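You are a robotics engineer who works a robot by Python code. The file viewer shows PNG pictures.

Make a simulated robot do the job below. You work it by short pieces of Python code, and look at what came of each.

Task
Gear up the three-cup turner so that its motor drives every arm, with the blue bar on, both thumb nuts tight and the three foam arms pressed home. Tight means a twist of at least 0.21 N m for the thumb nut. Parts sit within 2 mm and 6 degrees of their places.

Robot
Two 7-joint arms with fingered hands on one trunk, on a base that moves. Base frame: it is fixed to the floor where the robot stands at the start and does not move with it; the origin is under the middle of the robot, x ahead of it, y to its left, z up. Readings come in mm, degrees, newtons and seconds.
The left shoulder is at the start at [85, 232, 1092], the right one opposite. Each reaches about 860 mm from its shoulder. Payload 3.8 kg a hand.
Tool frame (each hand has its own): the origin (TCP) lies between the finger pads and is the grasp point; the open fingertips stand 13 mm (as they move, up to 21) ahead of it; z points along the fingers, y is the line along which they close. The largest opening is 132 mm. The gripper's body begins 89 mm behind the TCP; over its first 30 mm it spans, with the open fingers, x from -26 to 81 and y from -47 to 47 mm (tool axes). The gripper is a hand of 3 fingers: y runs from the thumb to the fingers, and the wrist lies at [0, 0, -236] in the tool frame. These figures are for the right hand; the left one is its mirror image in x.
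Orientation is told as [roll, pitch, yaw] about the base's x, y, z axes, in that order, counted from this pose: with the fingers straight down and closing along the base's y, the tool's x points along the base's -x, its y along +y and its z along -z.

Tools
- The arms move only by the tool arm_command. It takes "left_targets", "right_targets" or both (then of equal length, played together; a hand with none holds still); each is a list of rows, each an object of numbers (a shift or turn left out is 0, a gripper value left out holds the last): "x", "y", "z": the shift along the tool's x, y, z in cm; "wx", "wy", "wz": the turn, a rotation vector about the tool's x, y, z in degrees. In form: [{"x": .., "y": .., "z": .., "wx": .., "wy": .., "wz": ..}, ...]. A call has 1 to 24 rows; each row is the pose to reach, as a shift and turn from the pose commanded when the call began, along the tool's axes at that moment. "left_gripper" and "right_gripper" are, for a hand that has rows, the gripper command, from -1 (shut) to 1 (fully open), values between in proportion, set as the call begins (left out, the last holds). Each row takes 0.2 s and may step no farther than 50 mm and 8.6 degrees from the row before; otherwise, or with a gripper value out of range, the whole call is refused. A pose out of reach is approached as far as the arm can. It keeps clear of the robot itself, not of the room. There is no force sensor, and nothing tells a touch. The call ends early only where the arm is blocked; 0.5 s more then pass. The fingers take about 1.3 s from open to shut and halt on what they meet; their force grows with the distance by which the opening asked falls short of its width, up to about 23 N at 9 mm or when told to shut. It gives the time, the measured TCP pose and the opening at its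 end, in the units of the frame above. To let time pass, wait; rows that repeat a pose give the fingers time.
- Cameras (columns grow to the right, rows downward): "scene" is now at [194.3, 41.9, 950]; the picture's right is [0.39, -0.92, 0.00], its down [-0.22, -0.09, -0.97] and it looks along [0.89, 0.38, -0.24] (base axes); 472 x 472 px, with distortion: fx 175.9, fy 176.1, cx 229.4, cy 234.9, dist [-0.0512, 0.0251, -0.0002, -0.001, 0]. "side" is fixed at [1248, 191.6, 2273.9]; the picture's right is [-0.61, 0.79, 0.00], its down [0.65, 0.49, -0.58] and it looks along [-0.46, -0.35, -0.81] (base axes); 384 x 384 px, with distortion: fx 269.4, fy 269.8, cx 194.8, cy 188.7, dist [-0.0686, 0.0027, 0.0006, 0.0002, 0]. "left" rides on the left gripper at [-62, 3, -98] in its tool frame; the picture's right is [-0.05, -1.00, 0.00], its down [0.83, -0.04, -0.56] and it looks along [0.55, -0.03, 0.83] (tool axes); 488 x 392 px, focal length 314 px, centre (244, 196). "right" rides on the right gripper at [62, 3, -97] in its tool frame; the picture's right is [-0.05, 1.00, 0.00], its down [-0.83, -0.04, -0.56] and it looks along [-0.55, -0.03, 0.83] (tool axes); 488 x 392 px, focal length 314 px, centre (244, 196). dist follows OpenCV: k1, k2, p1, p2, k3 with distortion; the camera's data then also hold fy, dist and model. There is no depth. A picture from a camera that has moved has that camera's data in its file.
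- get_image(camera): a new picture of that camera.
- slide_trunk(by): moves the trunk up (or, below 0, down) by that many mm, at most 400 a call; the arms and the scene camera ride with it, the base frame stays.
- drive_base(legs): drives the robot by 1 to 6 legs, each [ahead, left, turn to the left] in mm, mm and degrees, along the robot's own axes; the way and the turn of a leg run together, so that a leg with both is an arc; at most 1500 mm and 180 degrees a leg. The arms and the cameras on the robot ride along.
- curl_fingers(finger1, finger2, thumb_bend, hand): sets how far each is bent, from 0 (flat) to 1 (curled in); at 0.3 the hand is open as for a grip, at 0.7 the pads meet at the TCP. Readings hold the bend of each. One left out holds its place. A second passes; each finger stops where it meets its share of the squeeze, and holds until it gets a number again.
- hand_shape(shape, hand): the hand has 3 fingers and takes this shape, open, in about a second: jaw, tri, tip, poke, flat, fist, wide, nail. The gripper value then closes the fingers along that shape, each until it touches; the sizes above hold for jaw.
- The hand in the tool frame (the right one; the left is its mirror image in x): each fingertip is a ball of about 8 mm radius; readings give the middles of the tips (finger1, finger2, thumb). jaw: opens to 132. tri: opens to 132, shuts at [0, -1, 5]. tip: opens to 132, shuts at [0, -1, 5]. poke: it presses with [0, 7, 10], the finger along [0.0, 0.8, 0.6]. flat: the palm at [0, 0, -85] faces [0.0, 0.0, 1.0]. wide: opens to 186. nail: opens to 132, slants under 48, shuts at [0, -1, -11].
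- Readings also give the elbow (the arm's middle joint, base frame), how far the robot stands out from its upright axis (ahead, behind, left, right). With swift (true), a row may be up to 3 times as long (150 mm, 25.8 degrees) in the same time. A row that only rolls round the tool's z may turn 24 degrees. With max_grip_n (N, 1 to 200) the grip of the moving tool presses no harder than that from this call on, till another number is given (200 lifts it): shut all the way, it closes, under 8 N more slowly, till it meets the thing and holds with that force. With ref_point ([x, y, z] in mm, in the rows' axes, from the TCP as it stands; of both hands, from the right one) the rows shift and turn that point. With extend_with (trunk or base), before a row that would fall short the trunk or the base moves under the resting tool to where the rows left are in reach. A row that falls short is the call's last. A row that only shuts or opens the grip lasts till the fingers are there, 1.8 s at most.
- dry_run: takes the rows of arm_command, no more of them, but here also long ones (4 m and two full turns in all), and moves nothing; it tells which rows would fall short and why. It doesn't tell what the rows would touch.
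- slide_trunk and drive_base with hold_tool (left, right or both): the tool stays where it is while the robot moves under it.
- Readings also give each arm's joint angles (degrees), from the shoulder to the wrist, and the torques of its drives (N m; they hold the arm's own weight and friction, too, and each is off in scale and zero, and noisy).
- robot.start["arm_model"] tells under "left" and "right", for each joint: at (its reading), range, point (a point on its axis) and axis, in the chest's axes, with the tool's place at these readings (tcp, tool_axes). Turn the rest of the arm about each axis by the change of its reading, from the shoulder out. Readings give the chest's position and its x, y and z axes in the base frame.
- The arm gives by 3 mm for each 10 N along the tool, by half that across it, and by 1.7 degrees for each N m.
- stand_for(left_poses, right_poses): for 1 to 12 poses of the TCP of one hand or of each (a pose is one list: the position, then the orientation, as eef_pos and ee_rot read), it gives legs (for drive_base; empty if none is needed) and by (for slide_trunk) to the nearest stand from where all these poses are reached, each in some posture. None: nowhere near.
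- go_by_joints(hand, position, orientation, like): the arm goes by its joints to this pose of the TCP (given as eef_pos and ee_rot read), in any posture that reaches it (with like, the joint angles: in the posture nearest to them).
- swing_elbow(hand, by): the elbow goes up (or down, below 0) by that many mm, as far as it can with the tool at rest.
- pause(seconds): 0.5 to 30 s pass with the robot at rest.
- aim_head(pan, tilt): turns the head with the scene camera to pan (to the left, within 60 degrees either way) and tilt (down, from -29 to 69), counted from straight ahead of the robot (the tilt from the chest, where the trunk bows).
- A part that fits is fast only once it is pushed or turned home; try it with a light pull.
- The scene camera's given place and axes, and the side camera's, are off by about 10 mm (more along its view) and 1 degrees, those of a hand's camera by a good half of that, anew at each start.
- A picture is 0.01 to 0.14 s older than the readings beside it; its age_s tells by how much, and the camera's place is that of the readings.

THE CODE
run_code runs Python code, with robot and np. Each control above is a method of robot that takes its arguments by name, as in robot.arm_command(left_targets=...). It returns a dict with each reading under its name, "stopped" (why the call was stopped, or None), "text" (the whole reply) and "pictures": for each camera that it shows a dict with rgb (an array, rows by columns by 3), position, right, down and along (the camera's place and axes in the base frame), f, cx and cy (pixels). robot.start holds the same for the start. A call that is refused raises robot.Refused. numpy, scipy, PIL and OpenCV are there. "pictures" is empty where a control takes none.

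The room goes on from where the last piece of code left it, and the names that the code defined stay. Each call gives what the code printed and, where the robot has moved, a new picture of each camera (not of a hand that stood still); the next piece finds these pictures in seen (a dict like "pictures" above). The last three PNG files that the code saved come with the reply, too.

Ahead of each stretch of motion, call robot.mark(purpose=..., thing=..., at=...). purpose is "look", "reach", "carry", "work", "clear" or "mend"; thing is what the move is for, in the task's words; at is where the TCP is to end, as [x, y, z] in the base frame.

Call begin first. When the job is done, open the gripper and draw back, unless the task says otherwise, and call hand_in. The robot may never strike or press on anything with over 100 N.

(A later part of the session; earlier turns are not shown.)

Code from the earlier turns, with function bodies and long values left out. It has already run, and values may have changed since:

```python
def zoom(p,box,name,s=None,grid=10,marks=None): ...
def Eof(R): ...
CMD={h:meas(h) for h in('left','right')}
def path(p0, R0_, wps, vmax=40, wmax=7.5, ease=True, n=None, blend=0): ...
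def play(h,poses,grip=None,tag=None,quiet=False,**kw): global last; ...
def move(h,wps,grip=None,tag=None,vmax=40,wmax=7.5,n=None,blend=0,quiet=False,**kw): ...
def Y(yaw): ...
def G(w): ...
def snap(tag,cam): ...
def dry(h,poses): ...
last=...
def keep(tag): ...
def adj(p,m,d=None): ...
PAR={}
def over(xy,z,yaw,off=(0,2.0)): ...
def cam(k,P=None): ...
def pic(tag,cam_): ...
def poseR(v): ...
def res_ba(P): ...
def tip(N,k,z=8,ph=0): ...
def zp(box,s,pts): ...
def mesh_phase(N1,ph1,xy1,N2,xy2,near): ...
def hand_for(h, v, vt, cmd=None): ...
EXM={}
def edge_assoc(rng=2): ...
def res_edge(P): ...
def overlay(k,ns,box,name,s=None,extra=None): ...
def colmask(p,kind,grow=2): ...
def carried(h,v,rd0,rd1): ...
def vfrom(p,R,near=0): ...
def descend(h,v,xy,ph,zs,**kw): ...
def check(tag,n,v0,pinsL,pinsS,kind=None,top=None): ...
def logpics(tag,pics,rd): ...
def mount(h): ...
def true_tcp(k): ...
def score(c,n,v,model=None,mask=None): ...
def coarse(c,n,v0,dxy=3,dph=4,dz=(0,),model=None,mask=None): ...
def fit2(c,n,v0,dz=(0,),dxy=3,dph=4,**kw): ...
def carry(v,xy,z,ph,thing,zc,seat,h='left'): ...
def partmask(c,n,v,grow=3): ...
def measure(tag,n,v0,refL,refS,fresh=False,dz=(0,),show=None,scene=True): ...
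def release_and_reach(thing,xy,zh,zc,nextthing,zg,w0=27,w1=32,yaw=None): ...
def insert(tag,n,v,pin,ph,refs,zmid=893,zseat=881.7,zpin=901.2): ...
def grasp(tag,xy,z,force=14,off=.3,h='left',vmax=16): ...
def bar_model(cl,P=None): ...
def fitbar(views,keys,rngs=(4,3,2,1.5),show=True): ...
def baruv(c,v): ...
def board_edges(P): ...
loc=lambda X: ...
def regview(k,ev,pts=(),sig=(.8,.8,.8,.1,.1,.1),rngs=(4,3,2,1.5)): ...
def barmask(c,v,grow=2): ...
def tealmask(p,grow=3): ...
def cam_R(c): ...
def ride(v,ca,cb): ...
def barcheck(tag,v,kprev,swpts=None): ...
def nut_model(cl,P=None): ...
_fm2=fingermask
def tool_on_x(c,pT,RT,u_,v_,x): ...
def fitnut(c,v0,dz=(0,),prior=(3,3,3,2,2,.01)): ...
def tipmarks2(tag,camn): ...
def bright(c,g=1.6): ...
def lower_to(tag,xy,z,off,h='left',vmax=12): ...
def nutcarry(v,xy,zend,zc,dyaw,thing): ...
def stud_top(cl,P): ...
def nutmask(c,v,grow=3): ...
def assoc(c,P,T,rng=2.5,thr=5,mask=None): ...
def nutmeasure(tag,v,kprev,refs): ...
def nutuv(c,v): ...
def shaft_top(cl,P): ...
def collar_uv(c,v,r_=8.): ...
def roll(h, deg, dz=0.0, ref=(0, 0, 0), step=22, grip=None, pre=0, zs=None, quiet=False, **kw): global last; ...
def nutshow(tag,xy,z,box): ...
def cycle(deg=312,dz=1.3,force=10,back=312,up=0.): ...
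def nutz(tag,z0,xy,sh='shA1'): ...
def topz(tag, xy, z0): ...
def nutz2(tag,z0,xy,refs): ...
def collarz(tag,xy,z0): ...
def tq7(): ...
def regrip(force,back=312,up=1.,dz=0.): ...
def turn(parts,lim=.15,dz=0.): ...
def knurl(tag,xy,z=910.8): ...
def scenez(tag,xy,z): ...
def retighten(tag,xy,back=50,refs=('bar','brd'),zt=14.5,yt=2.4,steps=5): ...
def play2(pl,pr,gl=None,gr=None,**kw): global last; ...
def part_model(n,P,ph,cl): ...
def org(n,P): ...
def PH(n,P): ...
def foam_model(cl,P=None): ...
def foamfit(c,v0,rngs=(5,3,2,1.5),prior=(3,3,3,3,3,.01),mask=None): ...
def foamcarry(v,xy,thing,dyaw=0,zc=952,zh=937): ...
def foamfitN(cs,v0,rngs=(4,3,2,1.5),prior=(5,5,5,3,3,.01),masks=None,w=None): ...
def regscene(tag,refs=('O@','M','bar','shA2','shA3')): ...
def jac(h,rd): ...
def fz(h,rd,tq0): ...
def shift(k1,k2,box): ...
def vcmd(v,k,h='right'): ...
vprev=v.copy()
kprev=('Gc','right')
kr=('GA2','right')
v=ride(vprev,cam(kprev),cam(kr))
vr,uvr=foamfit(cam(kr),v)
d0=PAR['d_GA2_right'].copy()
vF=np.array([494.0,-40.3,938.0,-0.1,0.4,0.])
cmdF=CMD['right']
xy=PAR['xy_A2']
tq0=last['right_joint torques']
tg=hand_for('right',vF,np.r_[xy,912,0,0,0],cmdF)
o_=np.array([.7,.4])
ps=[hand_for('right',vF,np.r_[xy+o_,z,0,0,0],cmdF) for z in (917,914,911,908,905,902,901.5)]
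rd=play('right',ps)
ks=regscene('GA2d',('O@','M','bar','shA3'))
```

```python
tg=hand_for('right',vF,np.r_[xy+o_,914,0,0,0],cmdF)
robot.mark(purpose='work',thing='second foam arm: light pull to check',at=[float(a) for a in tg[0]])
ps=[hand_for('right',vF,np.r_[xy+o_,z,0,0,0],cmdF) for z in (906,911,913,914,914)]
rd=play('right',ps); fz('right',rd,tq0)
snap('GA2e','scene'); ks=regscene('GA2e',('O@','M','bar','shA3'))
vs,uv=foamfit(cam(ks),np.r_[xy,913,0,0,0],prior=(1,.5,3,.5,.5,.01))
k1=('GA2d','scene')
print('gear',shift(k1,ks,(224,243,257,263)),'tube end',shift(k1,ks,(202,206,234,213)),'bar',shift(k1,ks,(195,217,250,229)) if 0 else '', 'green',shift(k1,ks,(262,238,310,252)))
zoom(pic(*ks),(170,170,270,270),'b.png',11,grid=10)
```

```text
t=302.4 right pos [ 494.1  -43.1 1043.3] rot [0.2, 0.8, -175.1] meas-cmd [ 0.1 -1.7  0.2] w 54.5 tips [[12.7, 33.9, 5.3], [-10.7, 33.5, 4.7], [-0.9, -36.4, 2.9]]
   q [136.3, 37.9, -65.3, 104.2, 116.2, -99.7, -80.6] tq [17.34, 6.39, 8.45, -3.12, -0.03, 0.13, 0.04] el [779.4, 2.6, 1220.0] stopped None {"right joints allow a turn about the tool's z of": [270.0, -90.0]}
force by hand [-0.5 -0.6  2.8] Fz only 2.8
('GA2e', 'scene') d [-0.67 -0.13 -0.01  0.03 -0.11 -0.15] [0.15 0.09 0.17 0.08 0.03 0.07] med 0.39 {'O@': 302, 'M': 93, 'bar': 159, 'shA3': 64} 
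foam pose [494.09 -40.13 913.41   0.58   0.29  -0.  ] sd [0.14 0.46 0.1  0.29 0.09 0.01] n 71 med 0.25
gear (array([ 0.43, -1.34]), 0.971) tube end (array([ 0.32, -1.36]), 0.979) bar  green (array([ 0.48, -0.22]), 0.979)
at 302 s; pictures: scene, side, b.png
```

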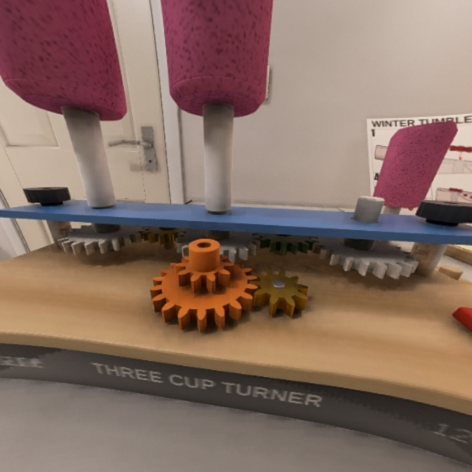

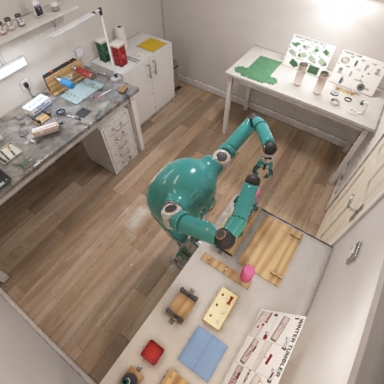

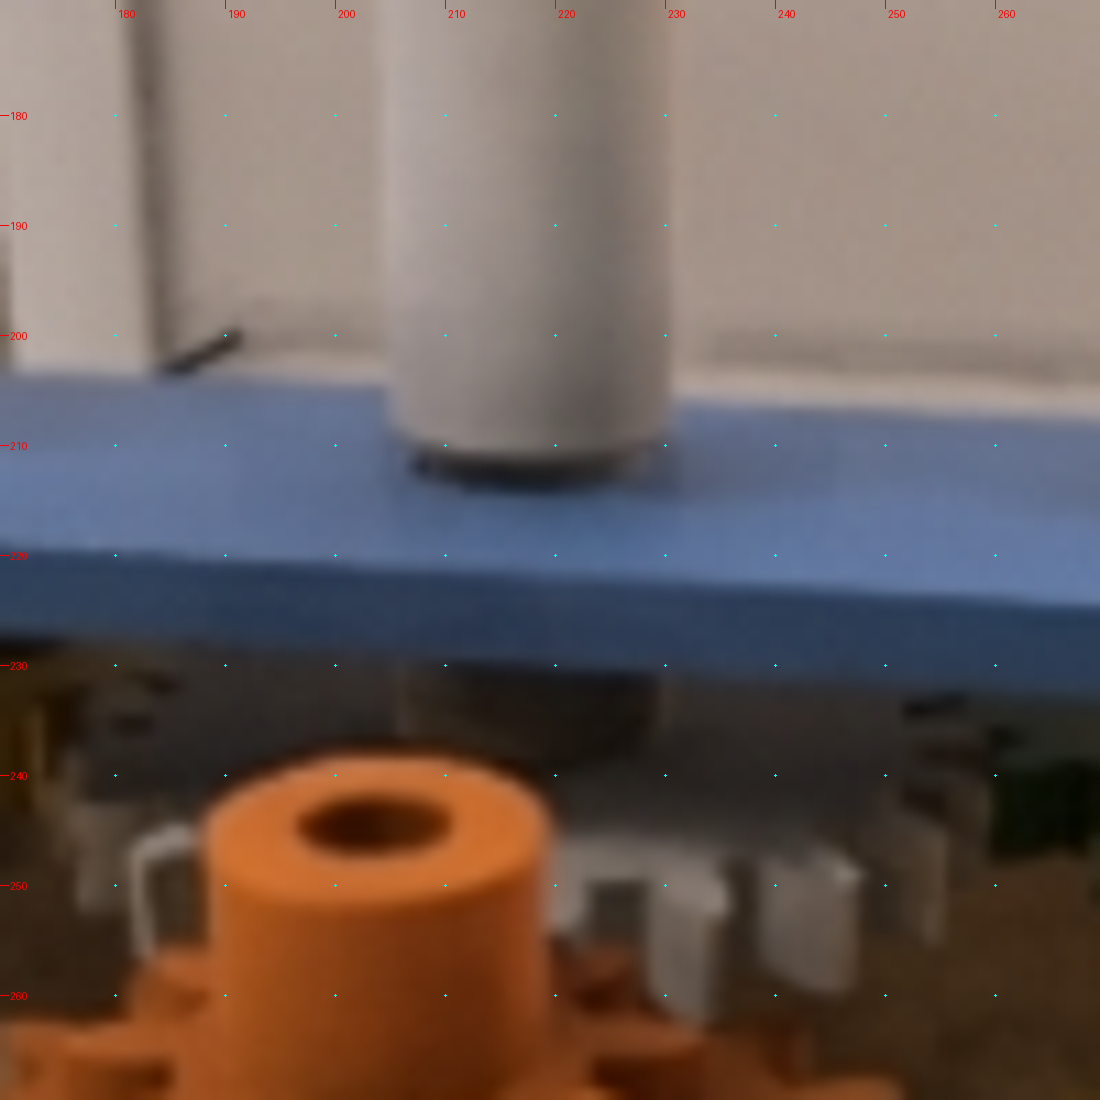

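```python
tg=over(PAR['xy_F3'],1042,152,(0,-.3))
pc,Rc=CMD['right']; pu=np.r_[pc[:2],1120]; mid=pu+(tg[0]-pu)*.42; mid[2]=1122
chk=path(pc,Rc,[(pu,Rc),(mid,Y(171)),tg,over(PAR['xy_F3'],955,152)],vmax=45); d=dry('right',chk); print(d)
if d.startswith('every'):
    play('right',[hand_for('right',vF,np.r_[xy+o_,z,0,0,0],cmdF) for z in (911.5,910.5)],quiet=True)
    pc,Rc=CMD['right']
    robot.mark(purpose='clear',thing='second foam arm',at=[float(pc[0]),float(pc[1]),1122.])
    up=[(pc+[0,0,1],Rc),(pc+[0,0,1],Rc),(pc+[0,0,6],Rc),(pc+[0,0,30],Rc),(pc+[0,0,60],Rc),(np.r_[pc[:2],1120],Rc)]
    play('right',up,grip=G(84))
    robot.mark(purpose='reach',thing='third foam arm',at=[float(tg[0][0]),float(tg[0][1]),958.])
    move('right',[(mid,Y(171)),tg],vmax=45,wmax=8.3,blend=.8)
```

```text
every row is in reach
right fingertips at the last pose, as now bent (base frame): [[744.0, 116.0, 951.0], [723.0, 128.0, 951.0], [767.0, 184.0, 953.0]]
t=304.5 right pos [ 493.8  -41.2 1121.2] rot [0.0, 0.8, -175.2] meas-cmd [-0.2  0.2  1.2] w 81.2 tips [[12.3, 48.8, 5.6], [-12.0, 50.9, 4.9], [0.5, -50.5, 3.2]]
   q [146.0, 38.6, -65.4, 93.8, 123.9, -105.1, -86.0] tq [16.08, 5.15, 6.52, -3.08, -0.04, 0.13, 0.06] el [774.8, -26.2, 1268.6] stopped None {"right joints allow a turn about the tool's z of": [270.0, -90.0]}
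t=306.9 right pos [ 748.5  148.7 1042.6] rot [0.0, 0.0, 151.9] meas-cmd [ 0.2 -1.5  0.6] w 81.3 tips [[12.3, 48.8, 5.6], [-12.0, 50.9, 4.9], [0.5, -50.5, 3.2]]
   q [131.1, 71.7, -78.6, 89.6, 110.5, -102.3, -99.6] tq [17.24, 2.49, 7.83, -2.08, -0.13, 0.17, 0.11] el [958.9, -51.3, 1205.2] stopped None {"right joints allow a turn about the tool's z of": [280.0, -70.0]}
at 307 s; pictures: scene, right, side
```

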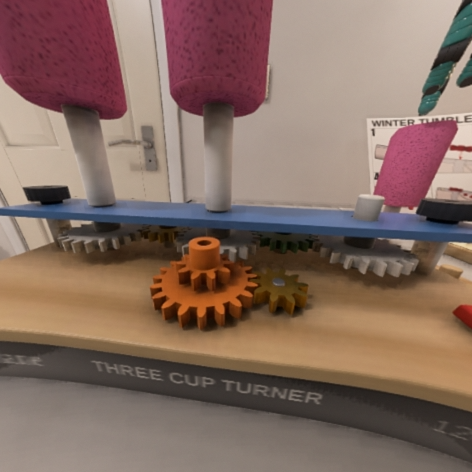

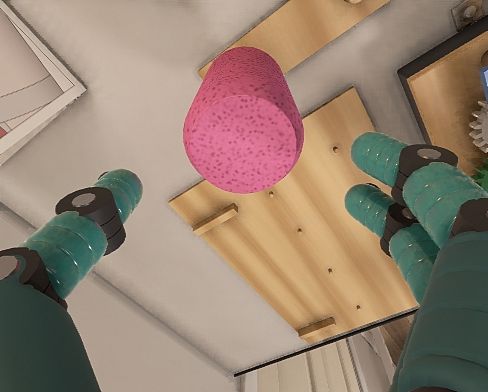

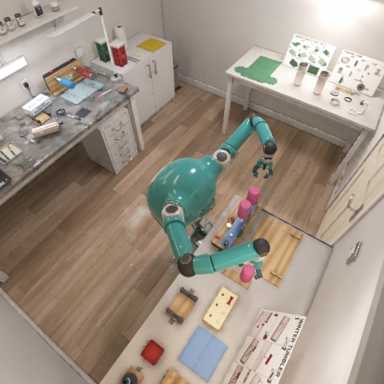

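```python
keep('Ha'); k=('Ha','right'); PAR['d_Ha_right']=np.zeros(6)
v,uv=foamfit(cam(k),np.r_[749.6,148.7,826.5,0,0,0],rngs=(7,5,3,2,1.5),prior=(5,5,.5,1,1,.01))
print(true_tcp(k)[0])
if np.hypot(*(v[:2]-true_tcp(k)[0][:2]))<5 and len(uv)>100:
    lower_to('Ha',v[:2],v[2]+131.6,-.3,h='right',vmax=25)
    rd=play('right',[CMD['right']]*5,grip=-1,max_grip_n=200)
    snap('Hc','right'); k=('Hc','right'); PAR['d_Hc_right']=np.zeros(6)
    v,uv=foamfit(cam(k),ride(vprev,cam(kprev),cam(k))*[1,1,1,1,1,0],rngs=(9,7,5,3,2,1.5),prior=(5,5,2,2,2,.01))
    print(true_tcp(k)[0])
zoom(cam(k),(60,20,430,380),'r.png',3,grid=0,marks=uv)
```

```text
foam pose [750.11 148.97 826.37   0.09   0.13   0.  ] sd [0.11 0.11 0.13 0.04 0.04 0.01] n 132 med 0.2
[ 749.5608811   148.71775686 1043.89505065]
shift [  0.4  -0.  -85.9]
t=308.2 right pos [749.3 149.1 957.8] rot [-0.1, 0.0, 151.9] meas-cmd [ 0.6 -1.1  1.7] w 81.3 tips [[12.3, 48.8, 5.6], [-12.0, 50.9, 4.9], [0.5, -50.5, 3.2]]
   q [122.2, 73.2, -80.6, 97.2, 105.6, -92.2, -97.4] tq [17.0, 3.38, 8.07, -2.07, -0.02, 0.2, -0.02] el [976.4, -47.9, 1172.5] stopped None {"right joints allow a turn about the tool's z of": [270.0, -70.0]}
t=310.8 right pos [749.1 149.3 958. ] rot [-0.1, 0.0, 151.9] meas-cmd [ 0.4 -0.9  1.9] w 54.6 tips [[11.9, 33.6, 4.7], [-12.5, 34.2, 4.9], [0.1, -36.9, 4.9]]
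   q [122.2, 73.2, -80.6, 97.2, 105.6, -92.2, -97.4] tq [17.32, 4.0, 8.18, -2.04, 0.0, 0.15, 0.04] el [976.4, -47.9, 1172.5] stopped None {"right joints allow a turn about the tool's z of": [270.0, -70.0]}
foam pose [750.16 146.93 824.56  -0.21  -0.05   0.  ] sd [0.08 0.08 0.04 0.03 0.03 0.01] n 120 med 0.25
[749.97668918 147.58903708 956.8859746 ]
at 311 s; pictures: scene, right, side, r.png
```

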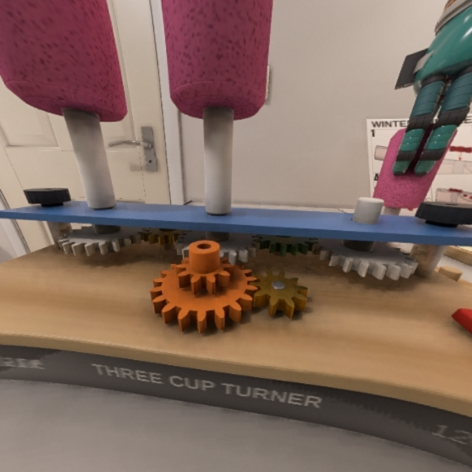

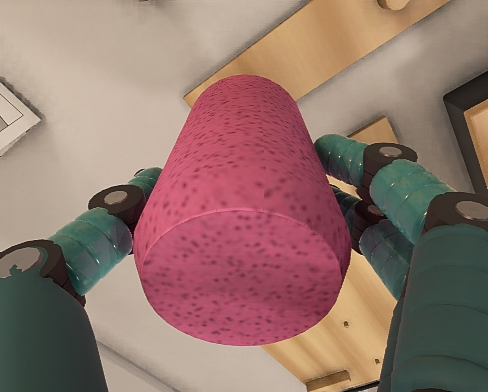

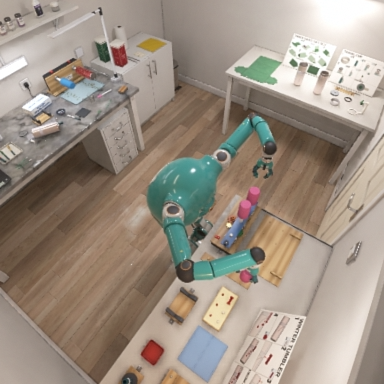

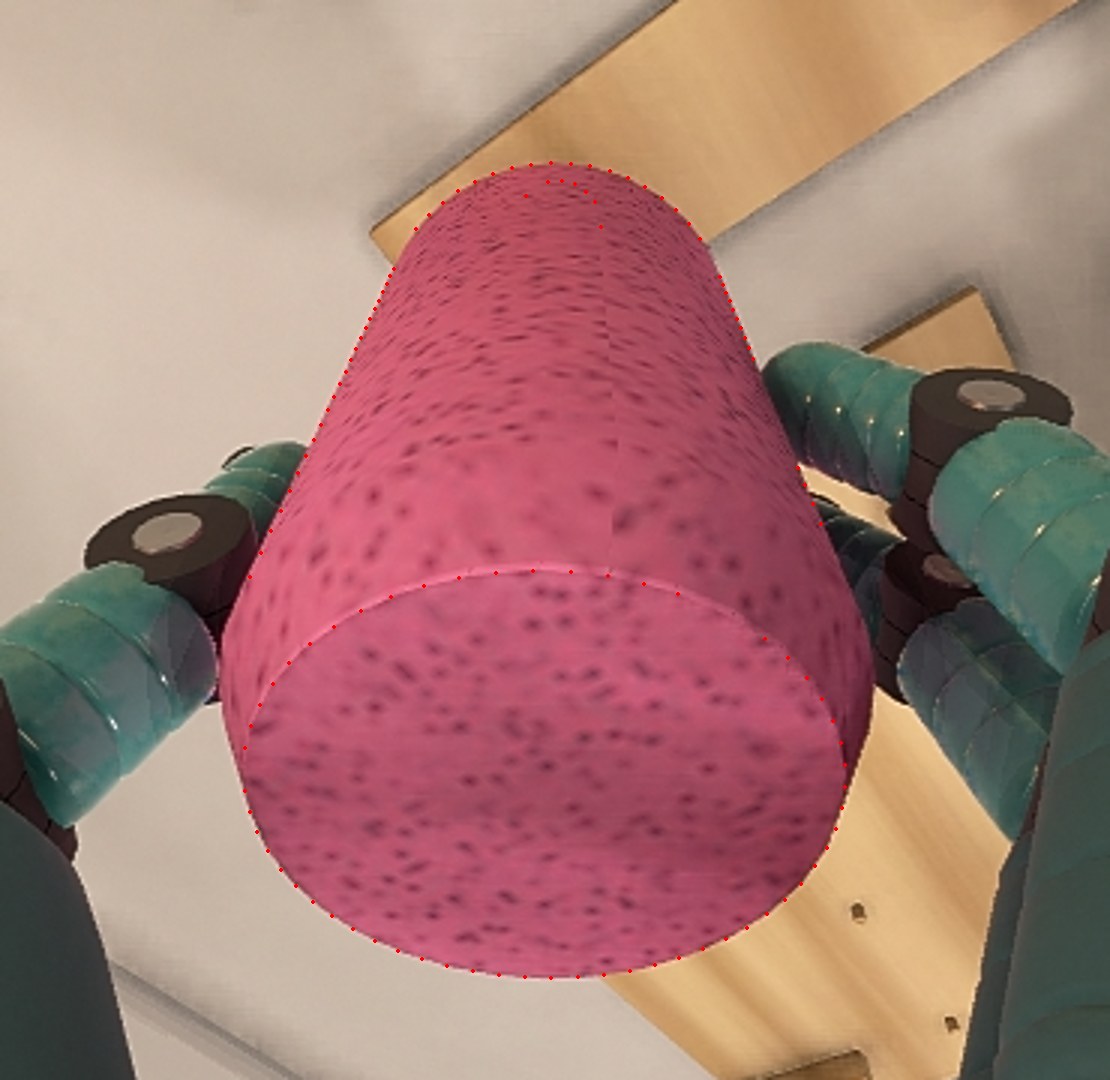

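```python
vprev=v.copy(); kprev=('Hc','right')
vc=vcmd(v,kprev); print(vc.round(2))
rd=foamcarry(vc,PAR['xy_A3']+[.3,.5],'third foam arm',dyaw=0,zc=950,zh=934.5)
```

```text
[749.17 149.19 823.75  -0.36  -0.17   0.2 ]
[[749.0, 150.0, 962.0], [749.0, 150.0, 979.0], [749.0, 150.0, 1012.0], [749.0, 150.0, 1045.0], [746.0, 147.0, 1075.0], [731.0, 127.0, 1082.0], [711.0, 100.0, 1082.0], [690.0, 74.0, 1082.0], [670.0, 47.0, 1082.0], [650.0, 21.0, 1082.0], [630.0, -6.0, 1082.0], [612.0, -29.0, 1078.0], [609.0, -33.0, 1067.0]]
every row is in reach
t=313.9 right pos [ 608.6  -33.2 1067.2] rot [-0.1, 0.0, 151.9] meas-cmd [-0.3 -0.2  0.4] w 54.6 tips [[11.9, 33.6, 4.7], [-12.5, 34.2, 4.9], [0.1, -36.9, 4.9]]
   q [143.7, 62.2, -73.7, 116.7, 126.1, -95.4, -59.4] tq [14.05, 2.94, 6.46, -4.1, 0.13, 0.14, 0.0] el [904.2, -43.0, 1258.7] stopped None {"right joints allow a turn about the tool's z of": [240.0, -120.0]}
at 314 s; pictures: scene, right, side
```

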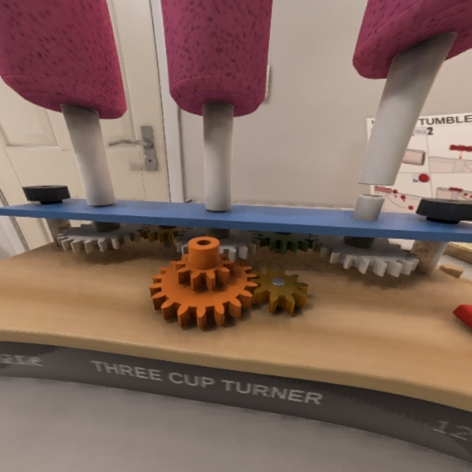

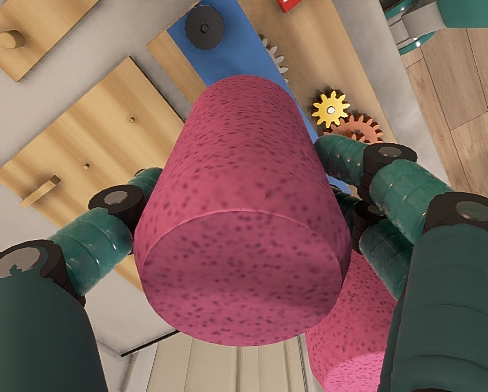

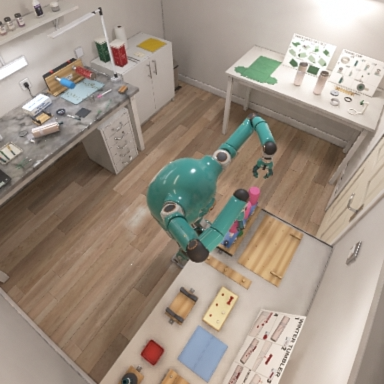

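```python
keep('HA3')
ks=regscene('HA3',('O@','M','bar','shA3')); kr=('HA3','right')
fingermask=tealmask
EXM[kr]=colmask(pic(*kr),'F')
regview(kr,['bar','N2@','M','brd'],sig=(1,1,1,.3,.3,.3),rngs=(4,3,2,1.5))
fingermask=_fm2
v=ride(vprev,cam(kprev),cam(kr)); print(v.round(2))
vr,uvr=foamfit(cam(kr),v)
vs,uvs=foamfit(cam(ks),vr,prior=(1,1,3,.3,.3,.01))
overlay(kr,['bar','N2@','M','brd'],(120,0,400,360),'r.png',3,extra=uvr)
overlay(ks,['shA3','bar'],(330,130,430,230),'s.png',11,extra=uvs)
zoom(pic(*ks),(340,160,410,230),'s2.png',16)
print(PAR['xy_A3'],true_tcp(kr)[0])
```

```text
('HA3', 'scene') d [-0.81 -0.03 -0.26  0.11 -0.08 -0.24] [0.14 0.09 0.17 0.08 0.03 0.07] med 0.43 {'O@': 296, 'M': 89, 'bar': 157, 'shA3': 66} 
('HA3', 'right') d [-0.32  3.42  1.04 -0.27 -0.1   0.16] [0.39 0.41 0.26 0.09 0.08 0.04] med 0.53 {'bar': 49, 'N2@': 129, 'M': 100, 'brd': 57} 
[609.47 -33.19 936.82  -0.34  -0.25   0.3 ]
foam pose [609.43 -32.96 936.85  -0.27  -0.3    0.3 ] sd [0.07 0.08 0.03 0.03 0.03 0.01] n 121 med 0.2
foam pose [608.88 -33.27 935.48   0.14  -0.22   0.3 ] sd [0.27 0.44 0.08 0.22 0.14 0.01] n 52 med 0.21
[608.69338285 -33.69020057] [ 608.82885002  -32.19466734 1069.16847382]
at 314 s; pictures: r.png, s.png, s2.png
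```

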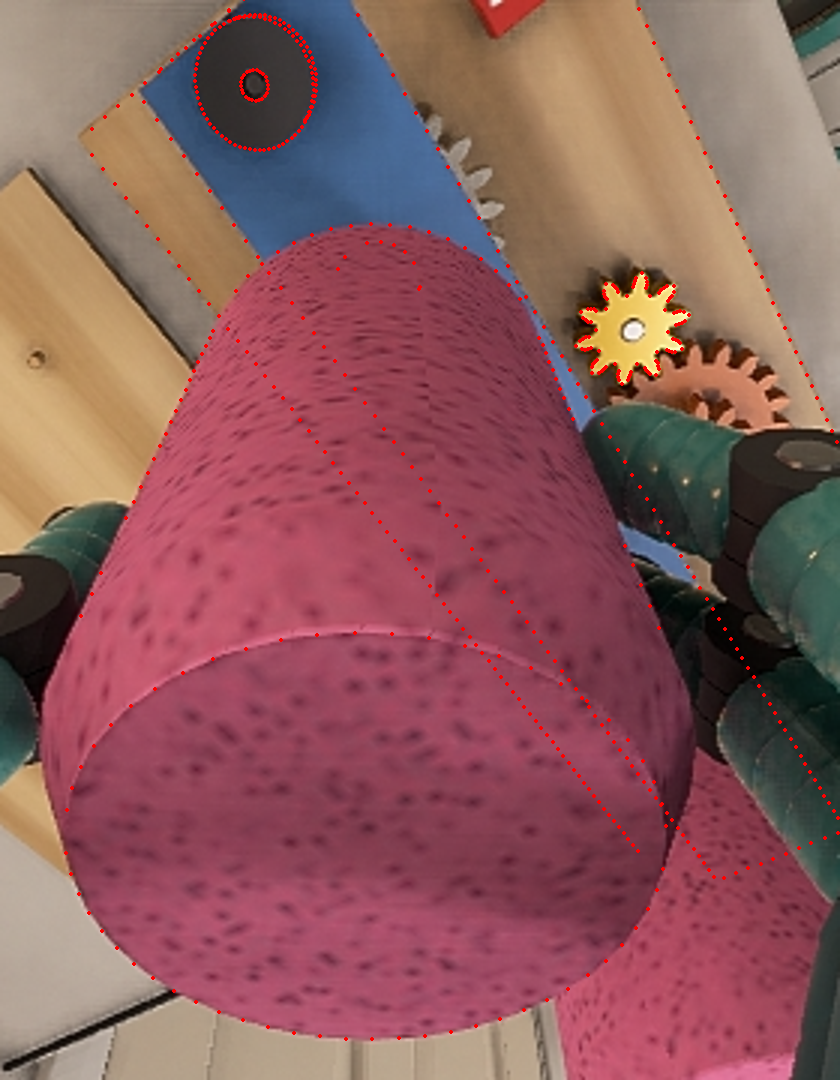

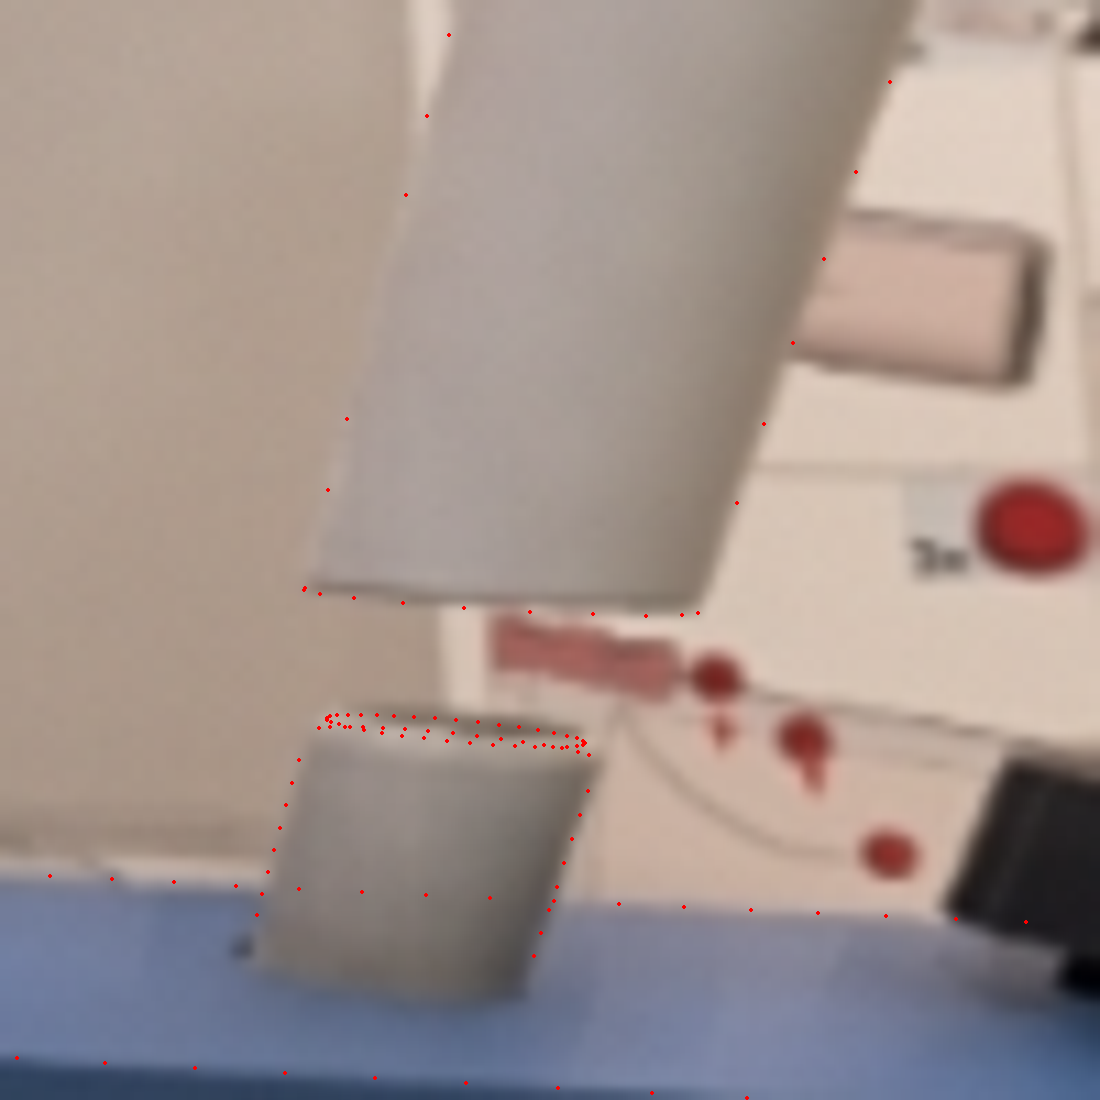

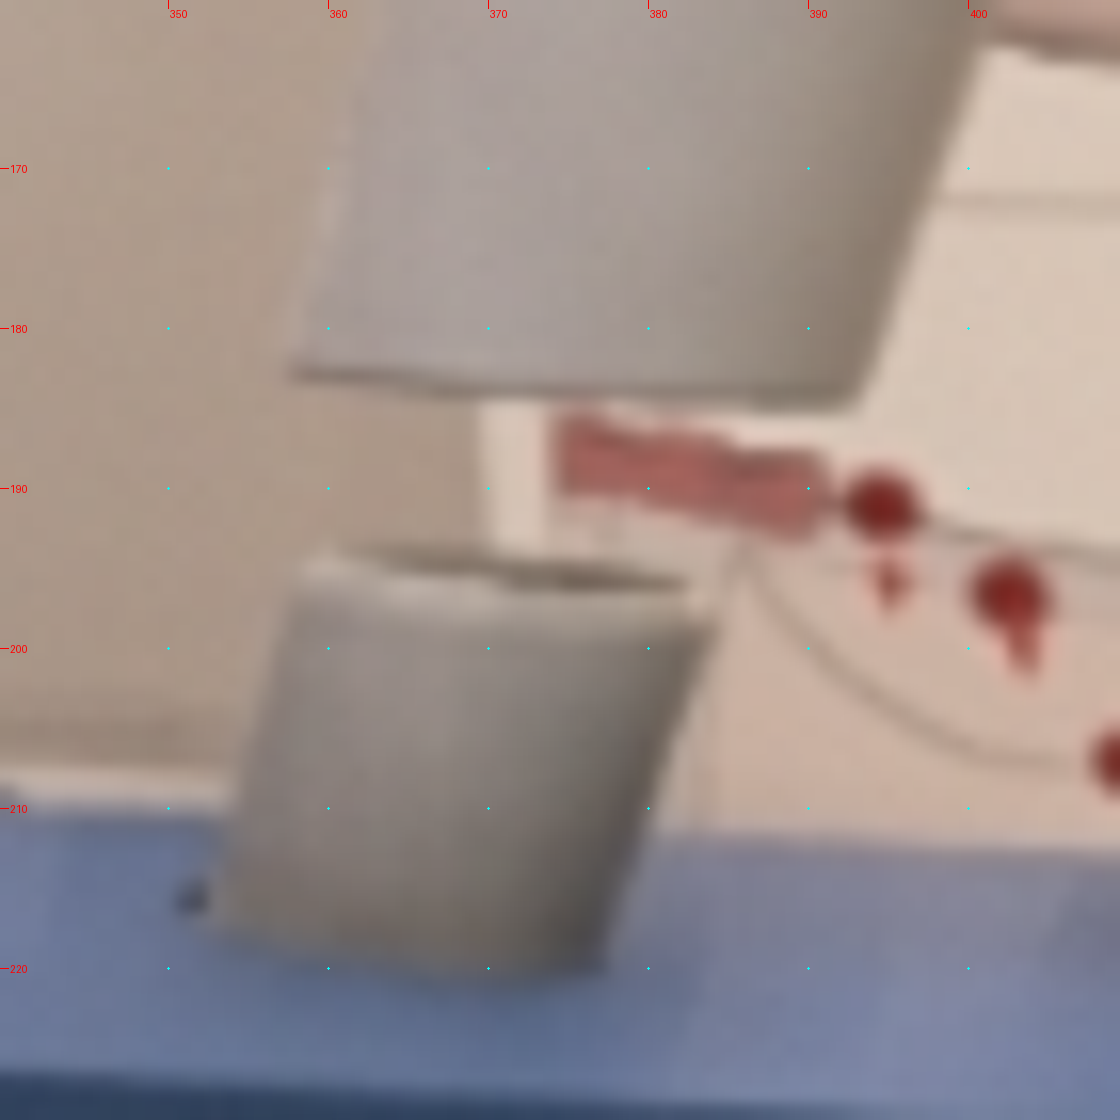

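```python
vF=np.array([609.0,-33.1,935.5,-0.15,-0.25,0.]); cmdF=CMD['right']; xy=PAR['xy_A3']; tq0=last['right_joint torques']
tg=hand_for('right',vF,np.r_[xy,912,0,0,0],cmdF)
robot.mark(purpose='work',thing='third foam arm onto its shaft',at=[float(a) for a in tg[0]])
ps=[hand_for('right',vF,np.r_[xy+[0,.3],z,0,0,0],cmdF) for z in (932,929,926.5,924,921)]
rd=play('right',ps); fz('right',rd,tq0)
snap('HA3b','scene'); ks=regscene('HA3b',('O@','M','bar'))
vs,uv=foamfit(cam(ks),np.r_[xy,921,0,0,0],prior=(.5,.5,3,.5,.5,.01))
zoom(pic(*ks),(330,140,430,240),'s.png',11,grid=0)
```

```text
t=315.2 right pos [ 609.1  -33.2 1052.7] rot [-0.2, -0.8, 151.8] meas-cmd [-0.1  0.5  0.4] w 54.6 tips [[11.9, 33.6, 4.7], [-12.5, 34.2, 4.9], [0.1, -36.9, 4.9]]
   q [142.2, 62.7, -73.9, 119.0, 124.5, -93.5, -58.7] tq [14.3, 2.85, 6.16, -3.76, -0.06, 0.2, 0.06] el [906.0, -41.6, 1251.0] stopped None {"right joints allow a turn about the tool's z of": [240.0, -120.0]}
force by hand [ 0.1 -0.2 -0.3] Fz only -0.4
('HA3b', 'scene') d [-1.39 -0.47 -0.27  0.2  -0.2  -0.56] [0.2  0.11 0.18 0.08 0.04 0.1 ] med 0.37 {'O@': 295, 'M': 87, 'bar': 156} 
foam pose [608.62 -33.9  922.71  -0.14   0.07  -0.  ] sd [0.23 0.36 0.09 0.22 0.14 0.01] n 56 med 0.21
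at 315 s; pictures: scene, right, side, s.png
```

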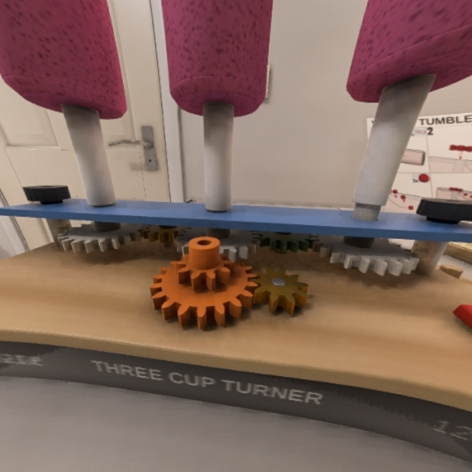

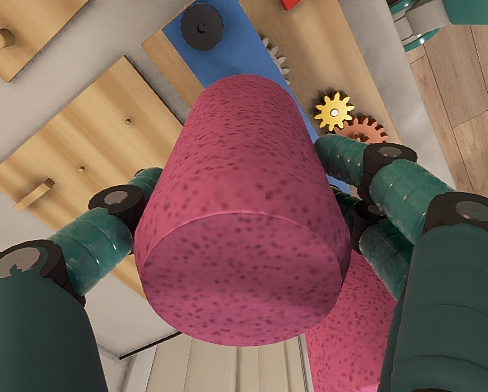

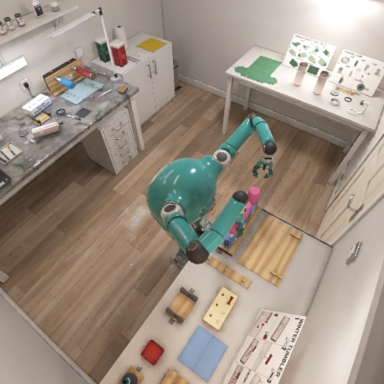

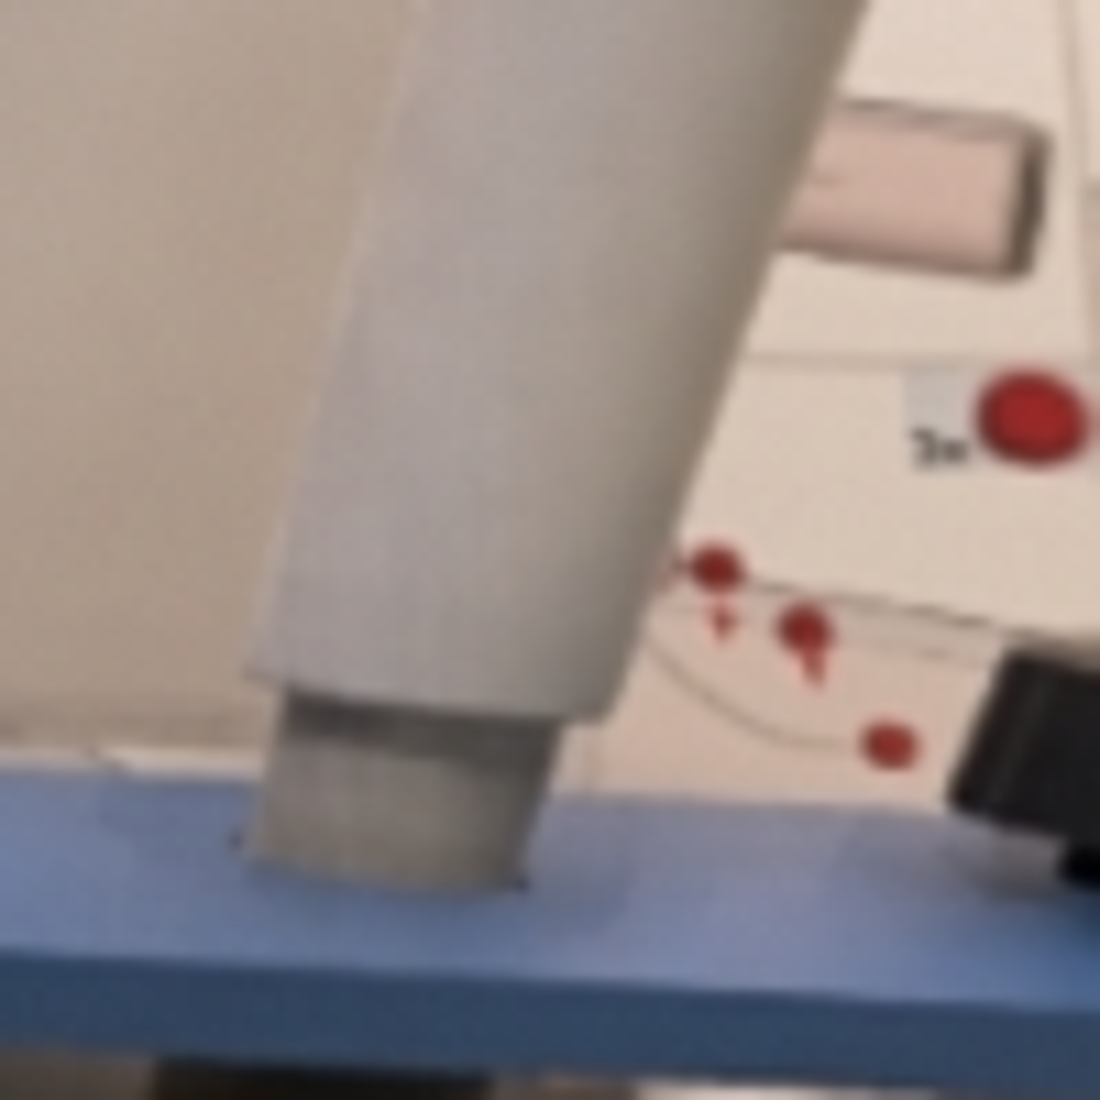

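```python
o_=np.array([0,.3])
ps=[hand_for('right',vF,np.r_[xy+o_,z,0,0,0],cmdF) for z in (917,913.5,910,907,904,901,900.5)]
rd=play('right',ps); fz('right',rd,tq0)
snap('HA3d','scene'); ks=regscene('HA3d',('O@','M','bar'))
vs,uv=foamfit(cam(ks),np.r_[xy,912.5,0,0,0],prior=(.5,.5,3,.5,.5,.01))
zoom(pic(*ks),(320,180,430,290),'a.png',10,grid=10)
```

```text
t=316.8 right pos [ 608.5  -35.4 1041.7] rot [-0.4, -1.2, 151.9] meas-cmd [-0.7 -1.7  9.9] w 54.6 tips [[11.9, 33.9, 3.4], [-12.3, 34.2, 4.6], [-0.3, -36.7, 3.3]]
   q [140.9, 62.6, -73.9, 120.5, 123.0, -92.2, -57.7] tq [8.23, -1.98, -0.7, -0.32, 0.16, 0.27, 0.1] el [909.5, -38.9, 1251.1] stopped None {"right joints allow a turn about the tool's z of": [240.0, -120.0]}
force by hand [ -3.7  -0.8 -25.5] Fz only -24.6
('HA3d', 'scene') d [-1.07 -0.39 -0.19  0.14 -0.15 -0.4 ] [0.19 0.11 0.18 0.08 0.04 0.1 ] med 0.38 {'O@': 292, 'M': 91, 'bar': 158} 
foam pose [609.45 -33.71 912.99   0.02  -0.88  -0.  ] sd [0.22 0.36 0.09 0.24 0.13 0.01] n 59 med 0.2
at 317 s; pictures: scene, right, side, a.png
```

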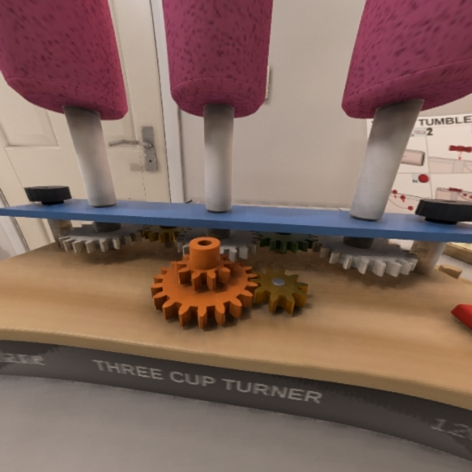

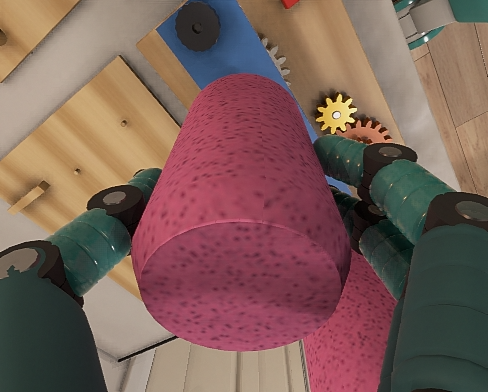

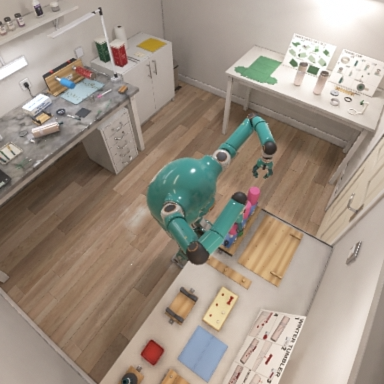

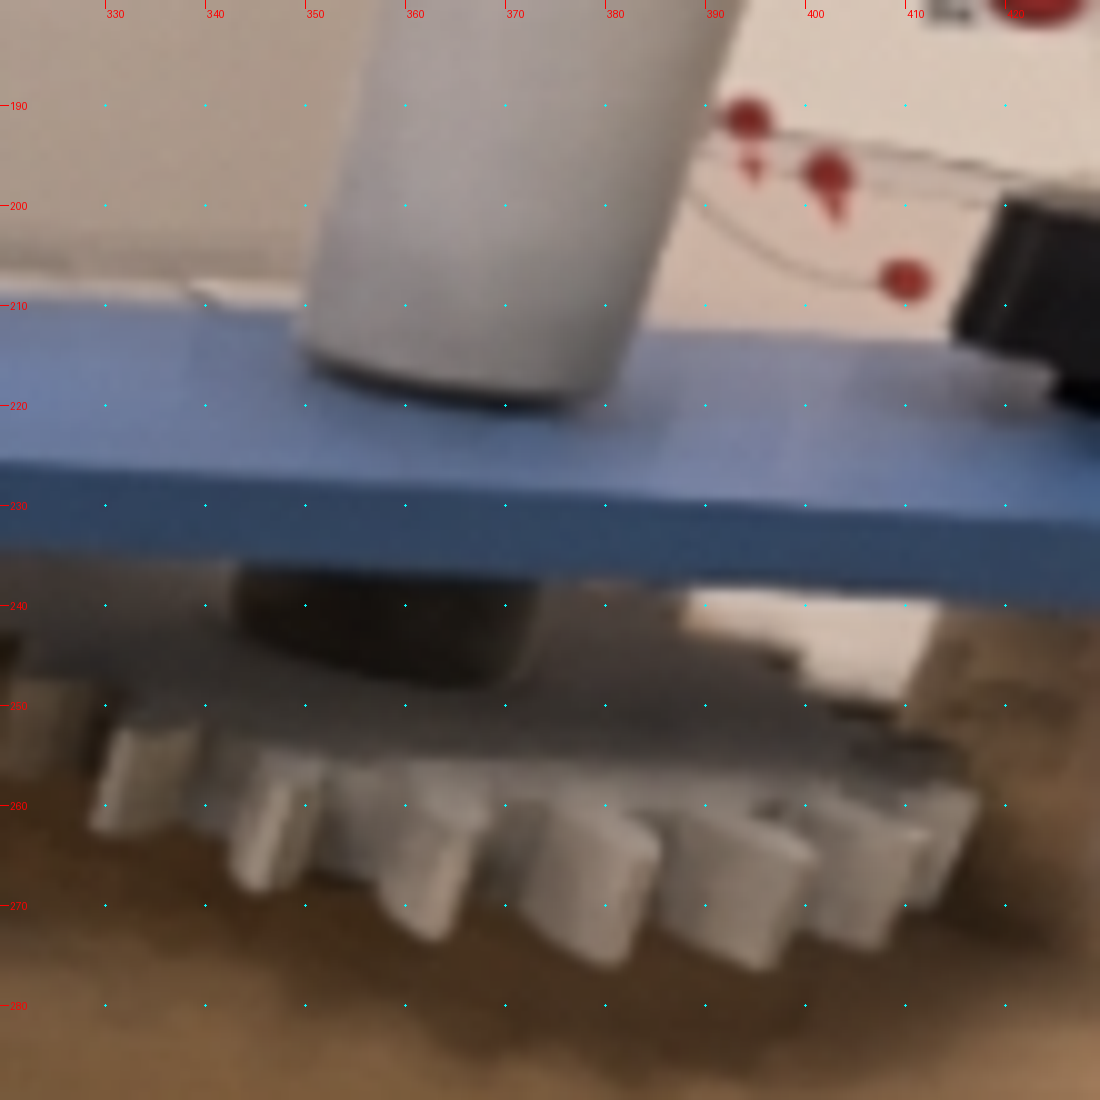

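```python
tg=hand_for('right',vF,np.r_[xy+o_,913.5,0,0,0],cmdF)
robot.mark(purpose='work',thing='third foam arm: light pull to check',at=[float(a) for a in tg[0]])
ps=[hand_for('right',vF,np.r_[xy+o_,z,0,0,0],cmdF) for z in (905,910,912,913.2,913.2)]
rd=play('right',ps); fz('right',rd,tq0)
snap('HA3e','scene'); ks=regscene('HA3e',('O@','M','bar'))
vs,uv=foamfit(cam(ks),np.r_[xy,913.5,0,0,0],prior=(.5,.5,3,.5,.5,.01))
k1=('HA3d','scene')
print('gear',shift(k1,ks,(326,250,420,280)),'tube end',shift(k1,ks,(346,208,384,218)),'nut',shift(k1,ks,(412,196,470,226)),'green',shift(k1,ks,(262,238,310,252)))
zoom(pic(*ks),(320,180,430,290),'b.png',10,grid=10)
```

```text
t=317.9 right pos [ 608.7  -34.4 1045.3] rot [-0.1, -0.6, 151.9] meas-cmd [-0.5 -0.7  0.8] w 54.6 tips [[12.1, 34.4, 4.7], [-12.0, 33.7, 4.6], [-0.3, -36.7, 3.3]]
   q [141.2, 62.7, -74.6, 120.1, 123.5, -92.2, -58.4] tq [14.86, 2.9, 7.22, -4.12, -0.18, 0.2, 0.02] el [909.1, -42.6, 1251.1] stopped None {"right joints allow a turn about the tool's z of": [240.0, -120.0]}
force by hand [-0.6 -0.4  2.2] Fz only 2.2
('HA3e', 'scene') d [-1.11 -0.36 -0.12  0.12 -0.17 -0.44] [0.19 0.11 0.18 0.08 0.04 0.1 ] med 0.39 {'O@': 307, 'M': 93, 'bar': 161} 
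foam pose [609.52 -33.72 914.05  -0.32  -0.36  -0.  ] sd [0.23 0.36 0.09 0.25 0.14 0.01] n 60 med 0.24
gear (array([0.32, 1.7 ]), 0.979) tube end (array([0.73, 1.41]), 0.966) nut (array([0.31, 2.63]), 0.989) green (array([-0.16,  2.29]), 0.977)
at 318 s; pictures: scene, side, b.png
```

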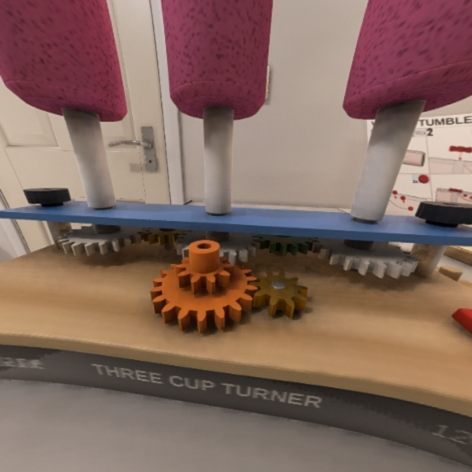

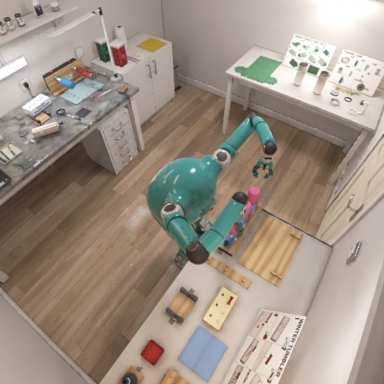

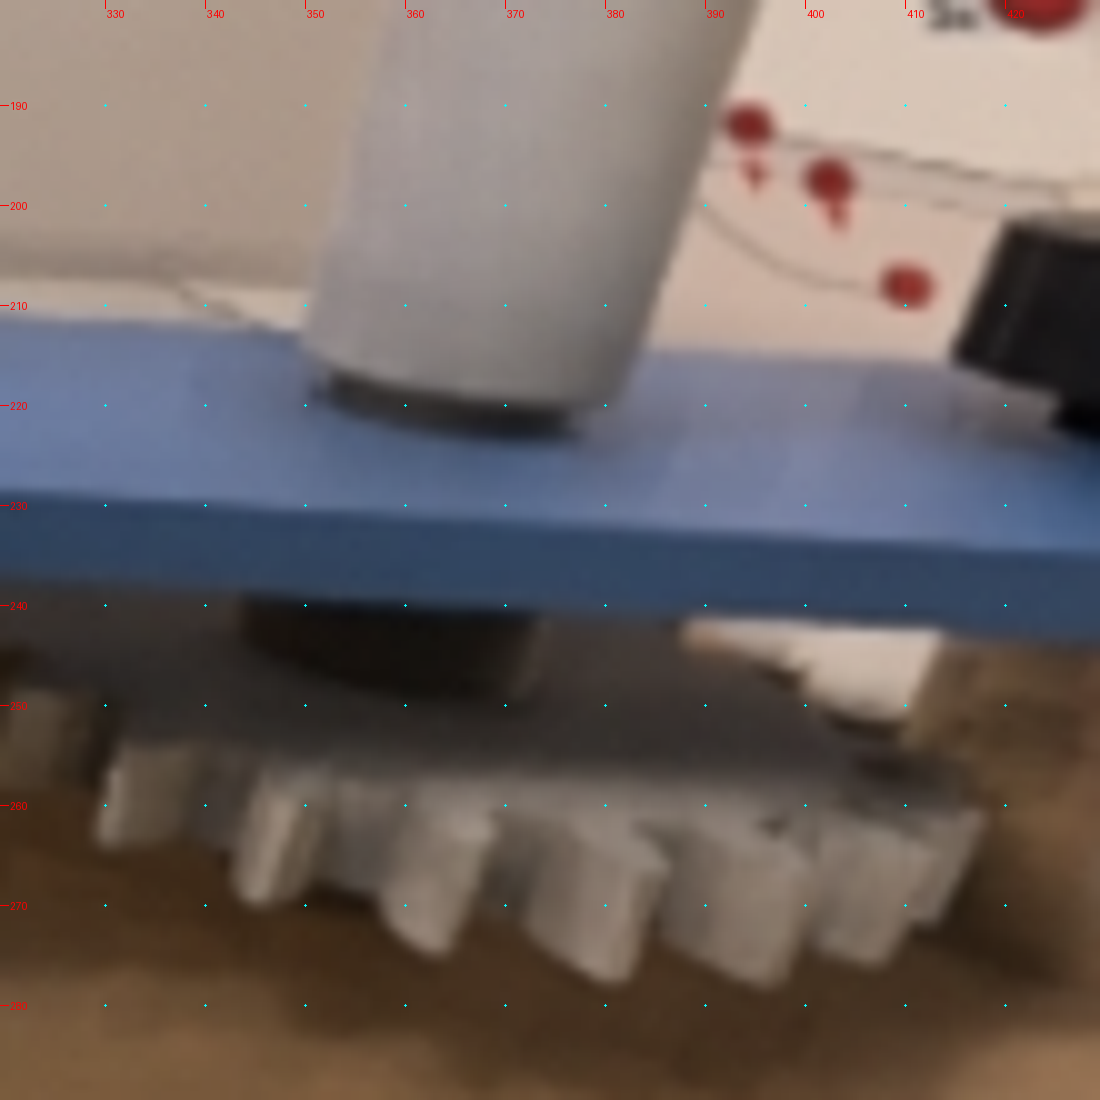

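```python
pc,Rc=CMD['right']; pu=np.r_[pc[:2],1122]; end=(np.array([765.,-70,1125]),Rc)
d=dry('right',path(pc,Rc,[(pu,Rc),end],vmax=45)); print(d)
if d.startswith('every'):
    play('right',[hand_for('right',vF,np.r_[xy+o_,z,0,0,0],cmdF) for z in (910.8,909.8)],quiet=True)
    pc,Rc=CMD['right']
    robot.mark(purpose='clear',thing='third foam arm',at=[765.,-70.,1125.])
    up=[(pc+[0,0,1],Rc),(pc+[0,0,1],Rc),(pc+[0,0,6],Rc),(pc+[0,0,30],Rc),(pc+[0,0,60],Rc),(np.r_[pc[:2],1122],Rc)]
    ps=up+path(up[-1][0],Rc,[end],vmax=42)
    play('right',ps,grip=G(100))
```

```text
every row is in reach
right fingertips at the last pose, as now bent (base frame): [[759.0, -107.0, 1121.0], [738.0, -95.0, 1121.0], [782.0, -38.0, 1123.0]]
t=321.2 right pos [ 763.5  -69.8 1126.4] rot [-0.2, -0.9, 152.1] meas-cmd [-1.5  0.2  1.4] w 98.0 tips [[12.2, 58.1, 4.2], [-11.9, 58.8, 4.8], [-0.5, -59.3, 3.9]]
   q [146.3, 90.5, -66.5, 122.7, 137.0, -110.2, -73.2] tq [9.34, -3.8, 3.95, -4.5, -0.12, 0.1, 0.05] el [1029.3, -144.2, 1234.3] stopped None {"right joints allow a turn about the tool's z of": [250.0, -100.0]}
at 321 s; pictures: scene, right, side
```

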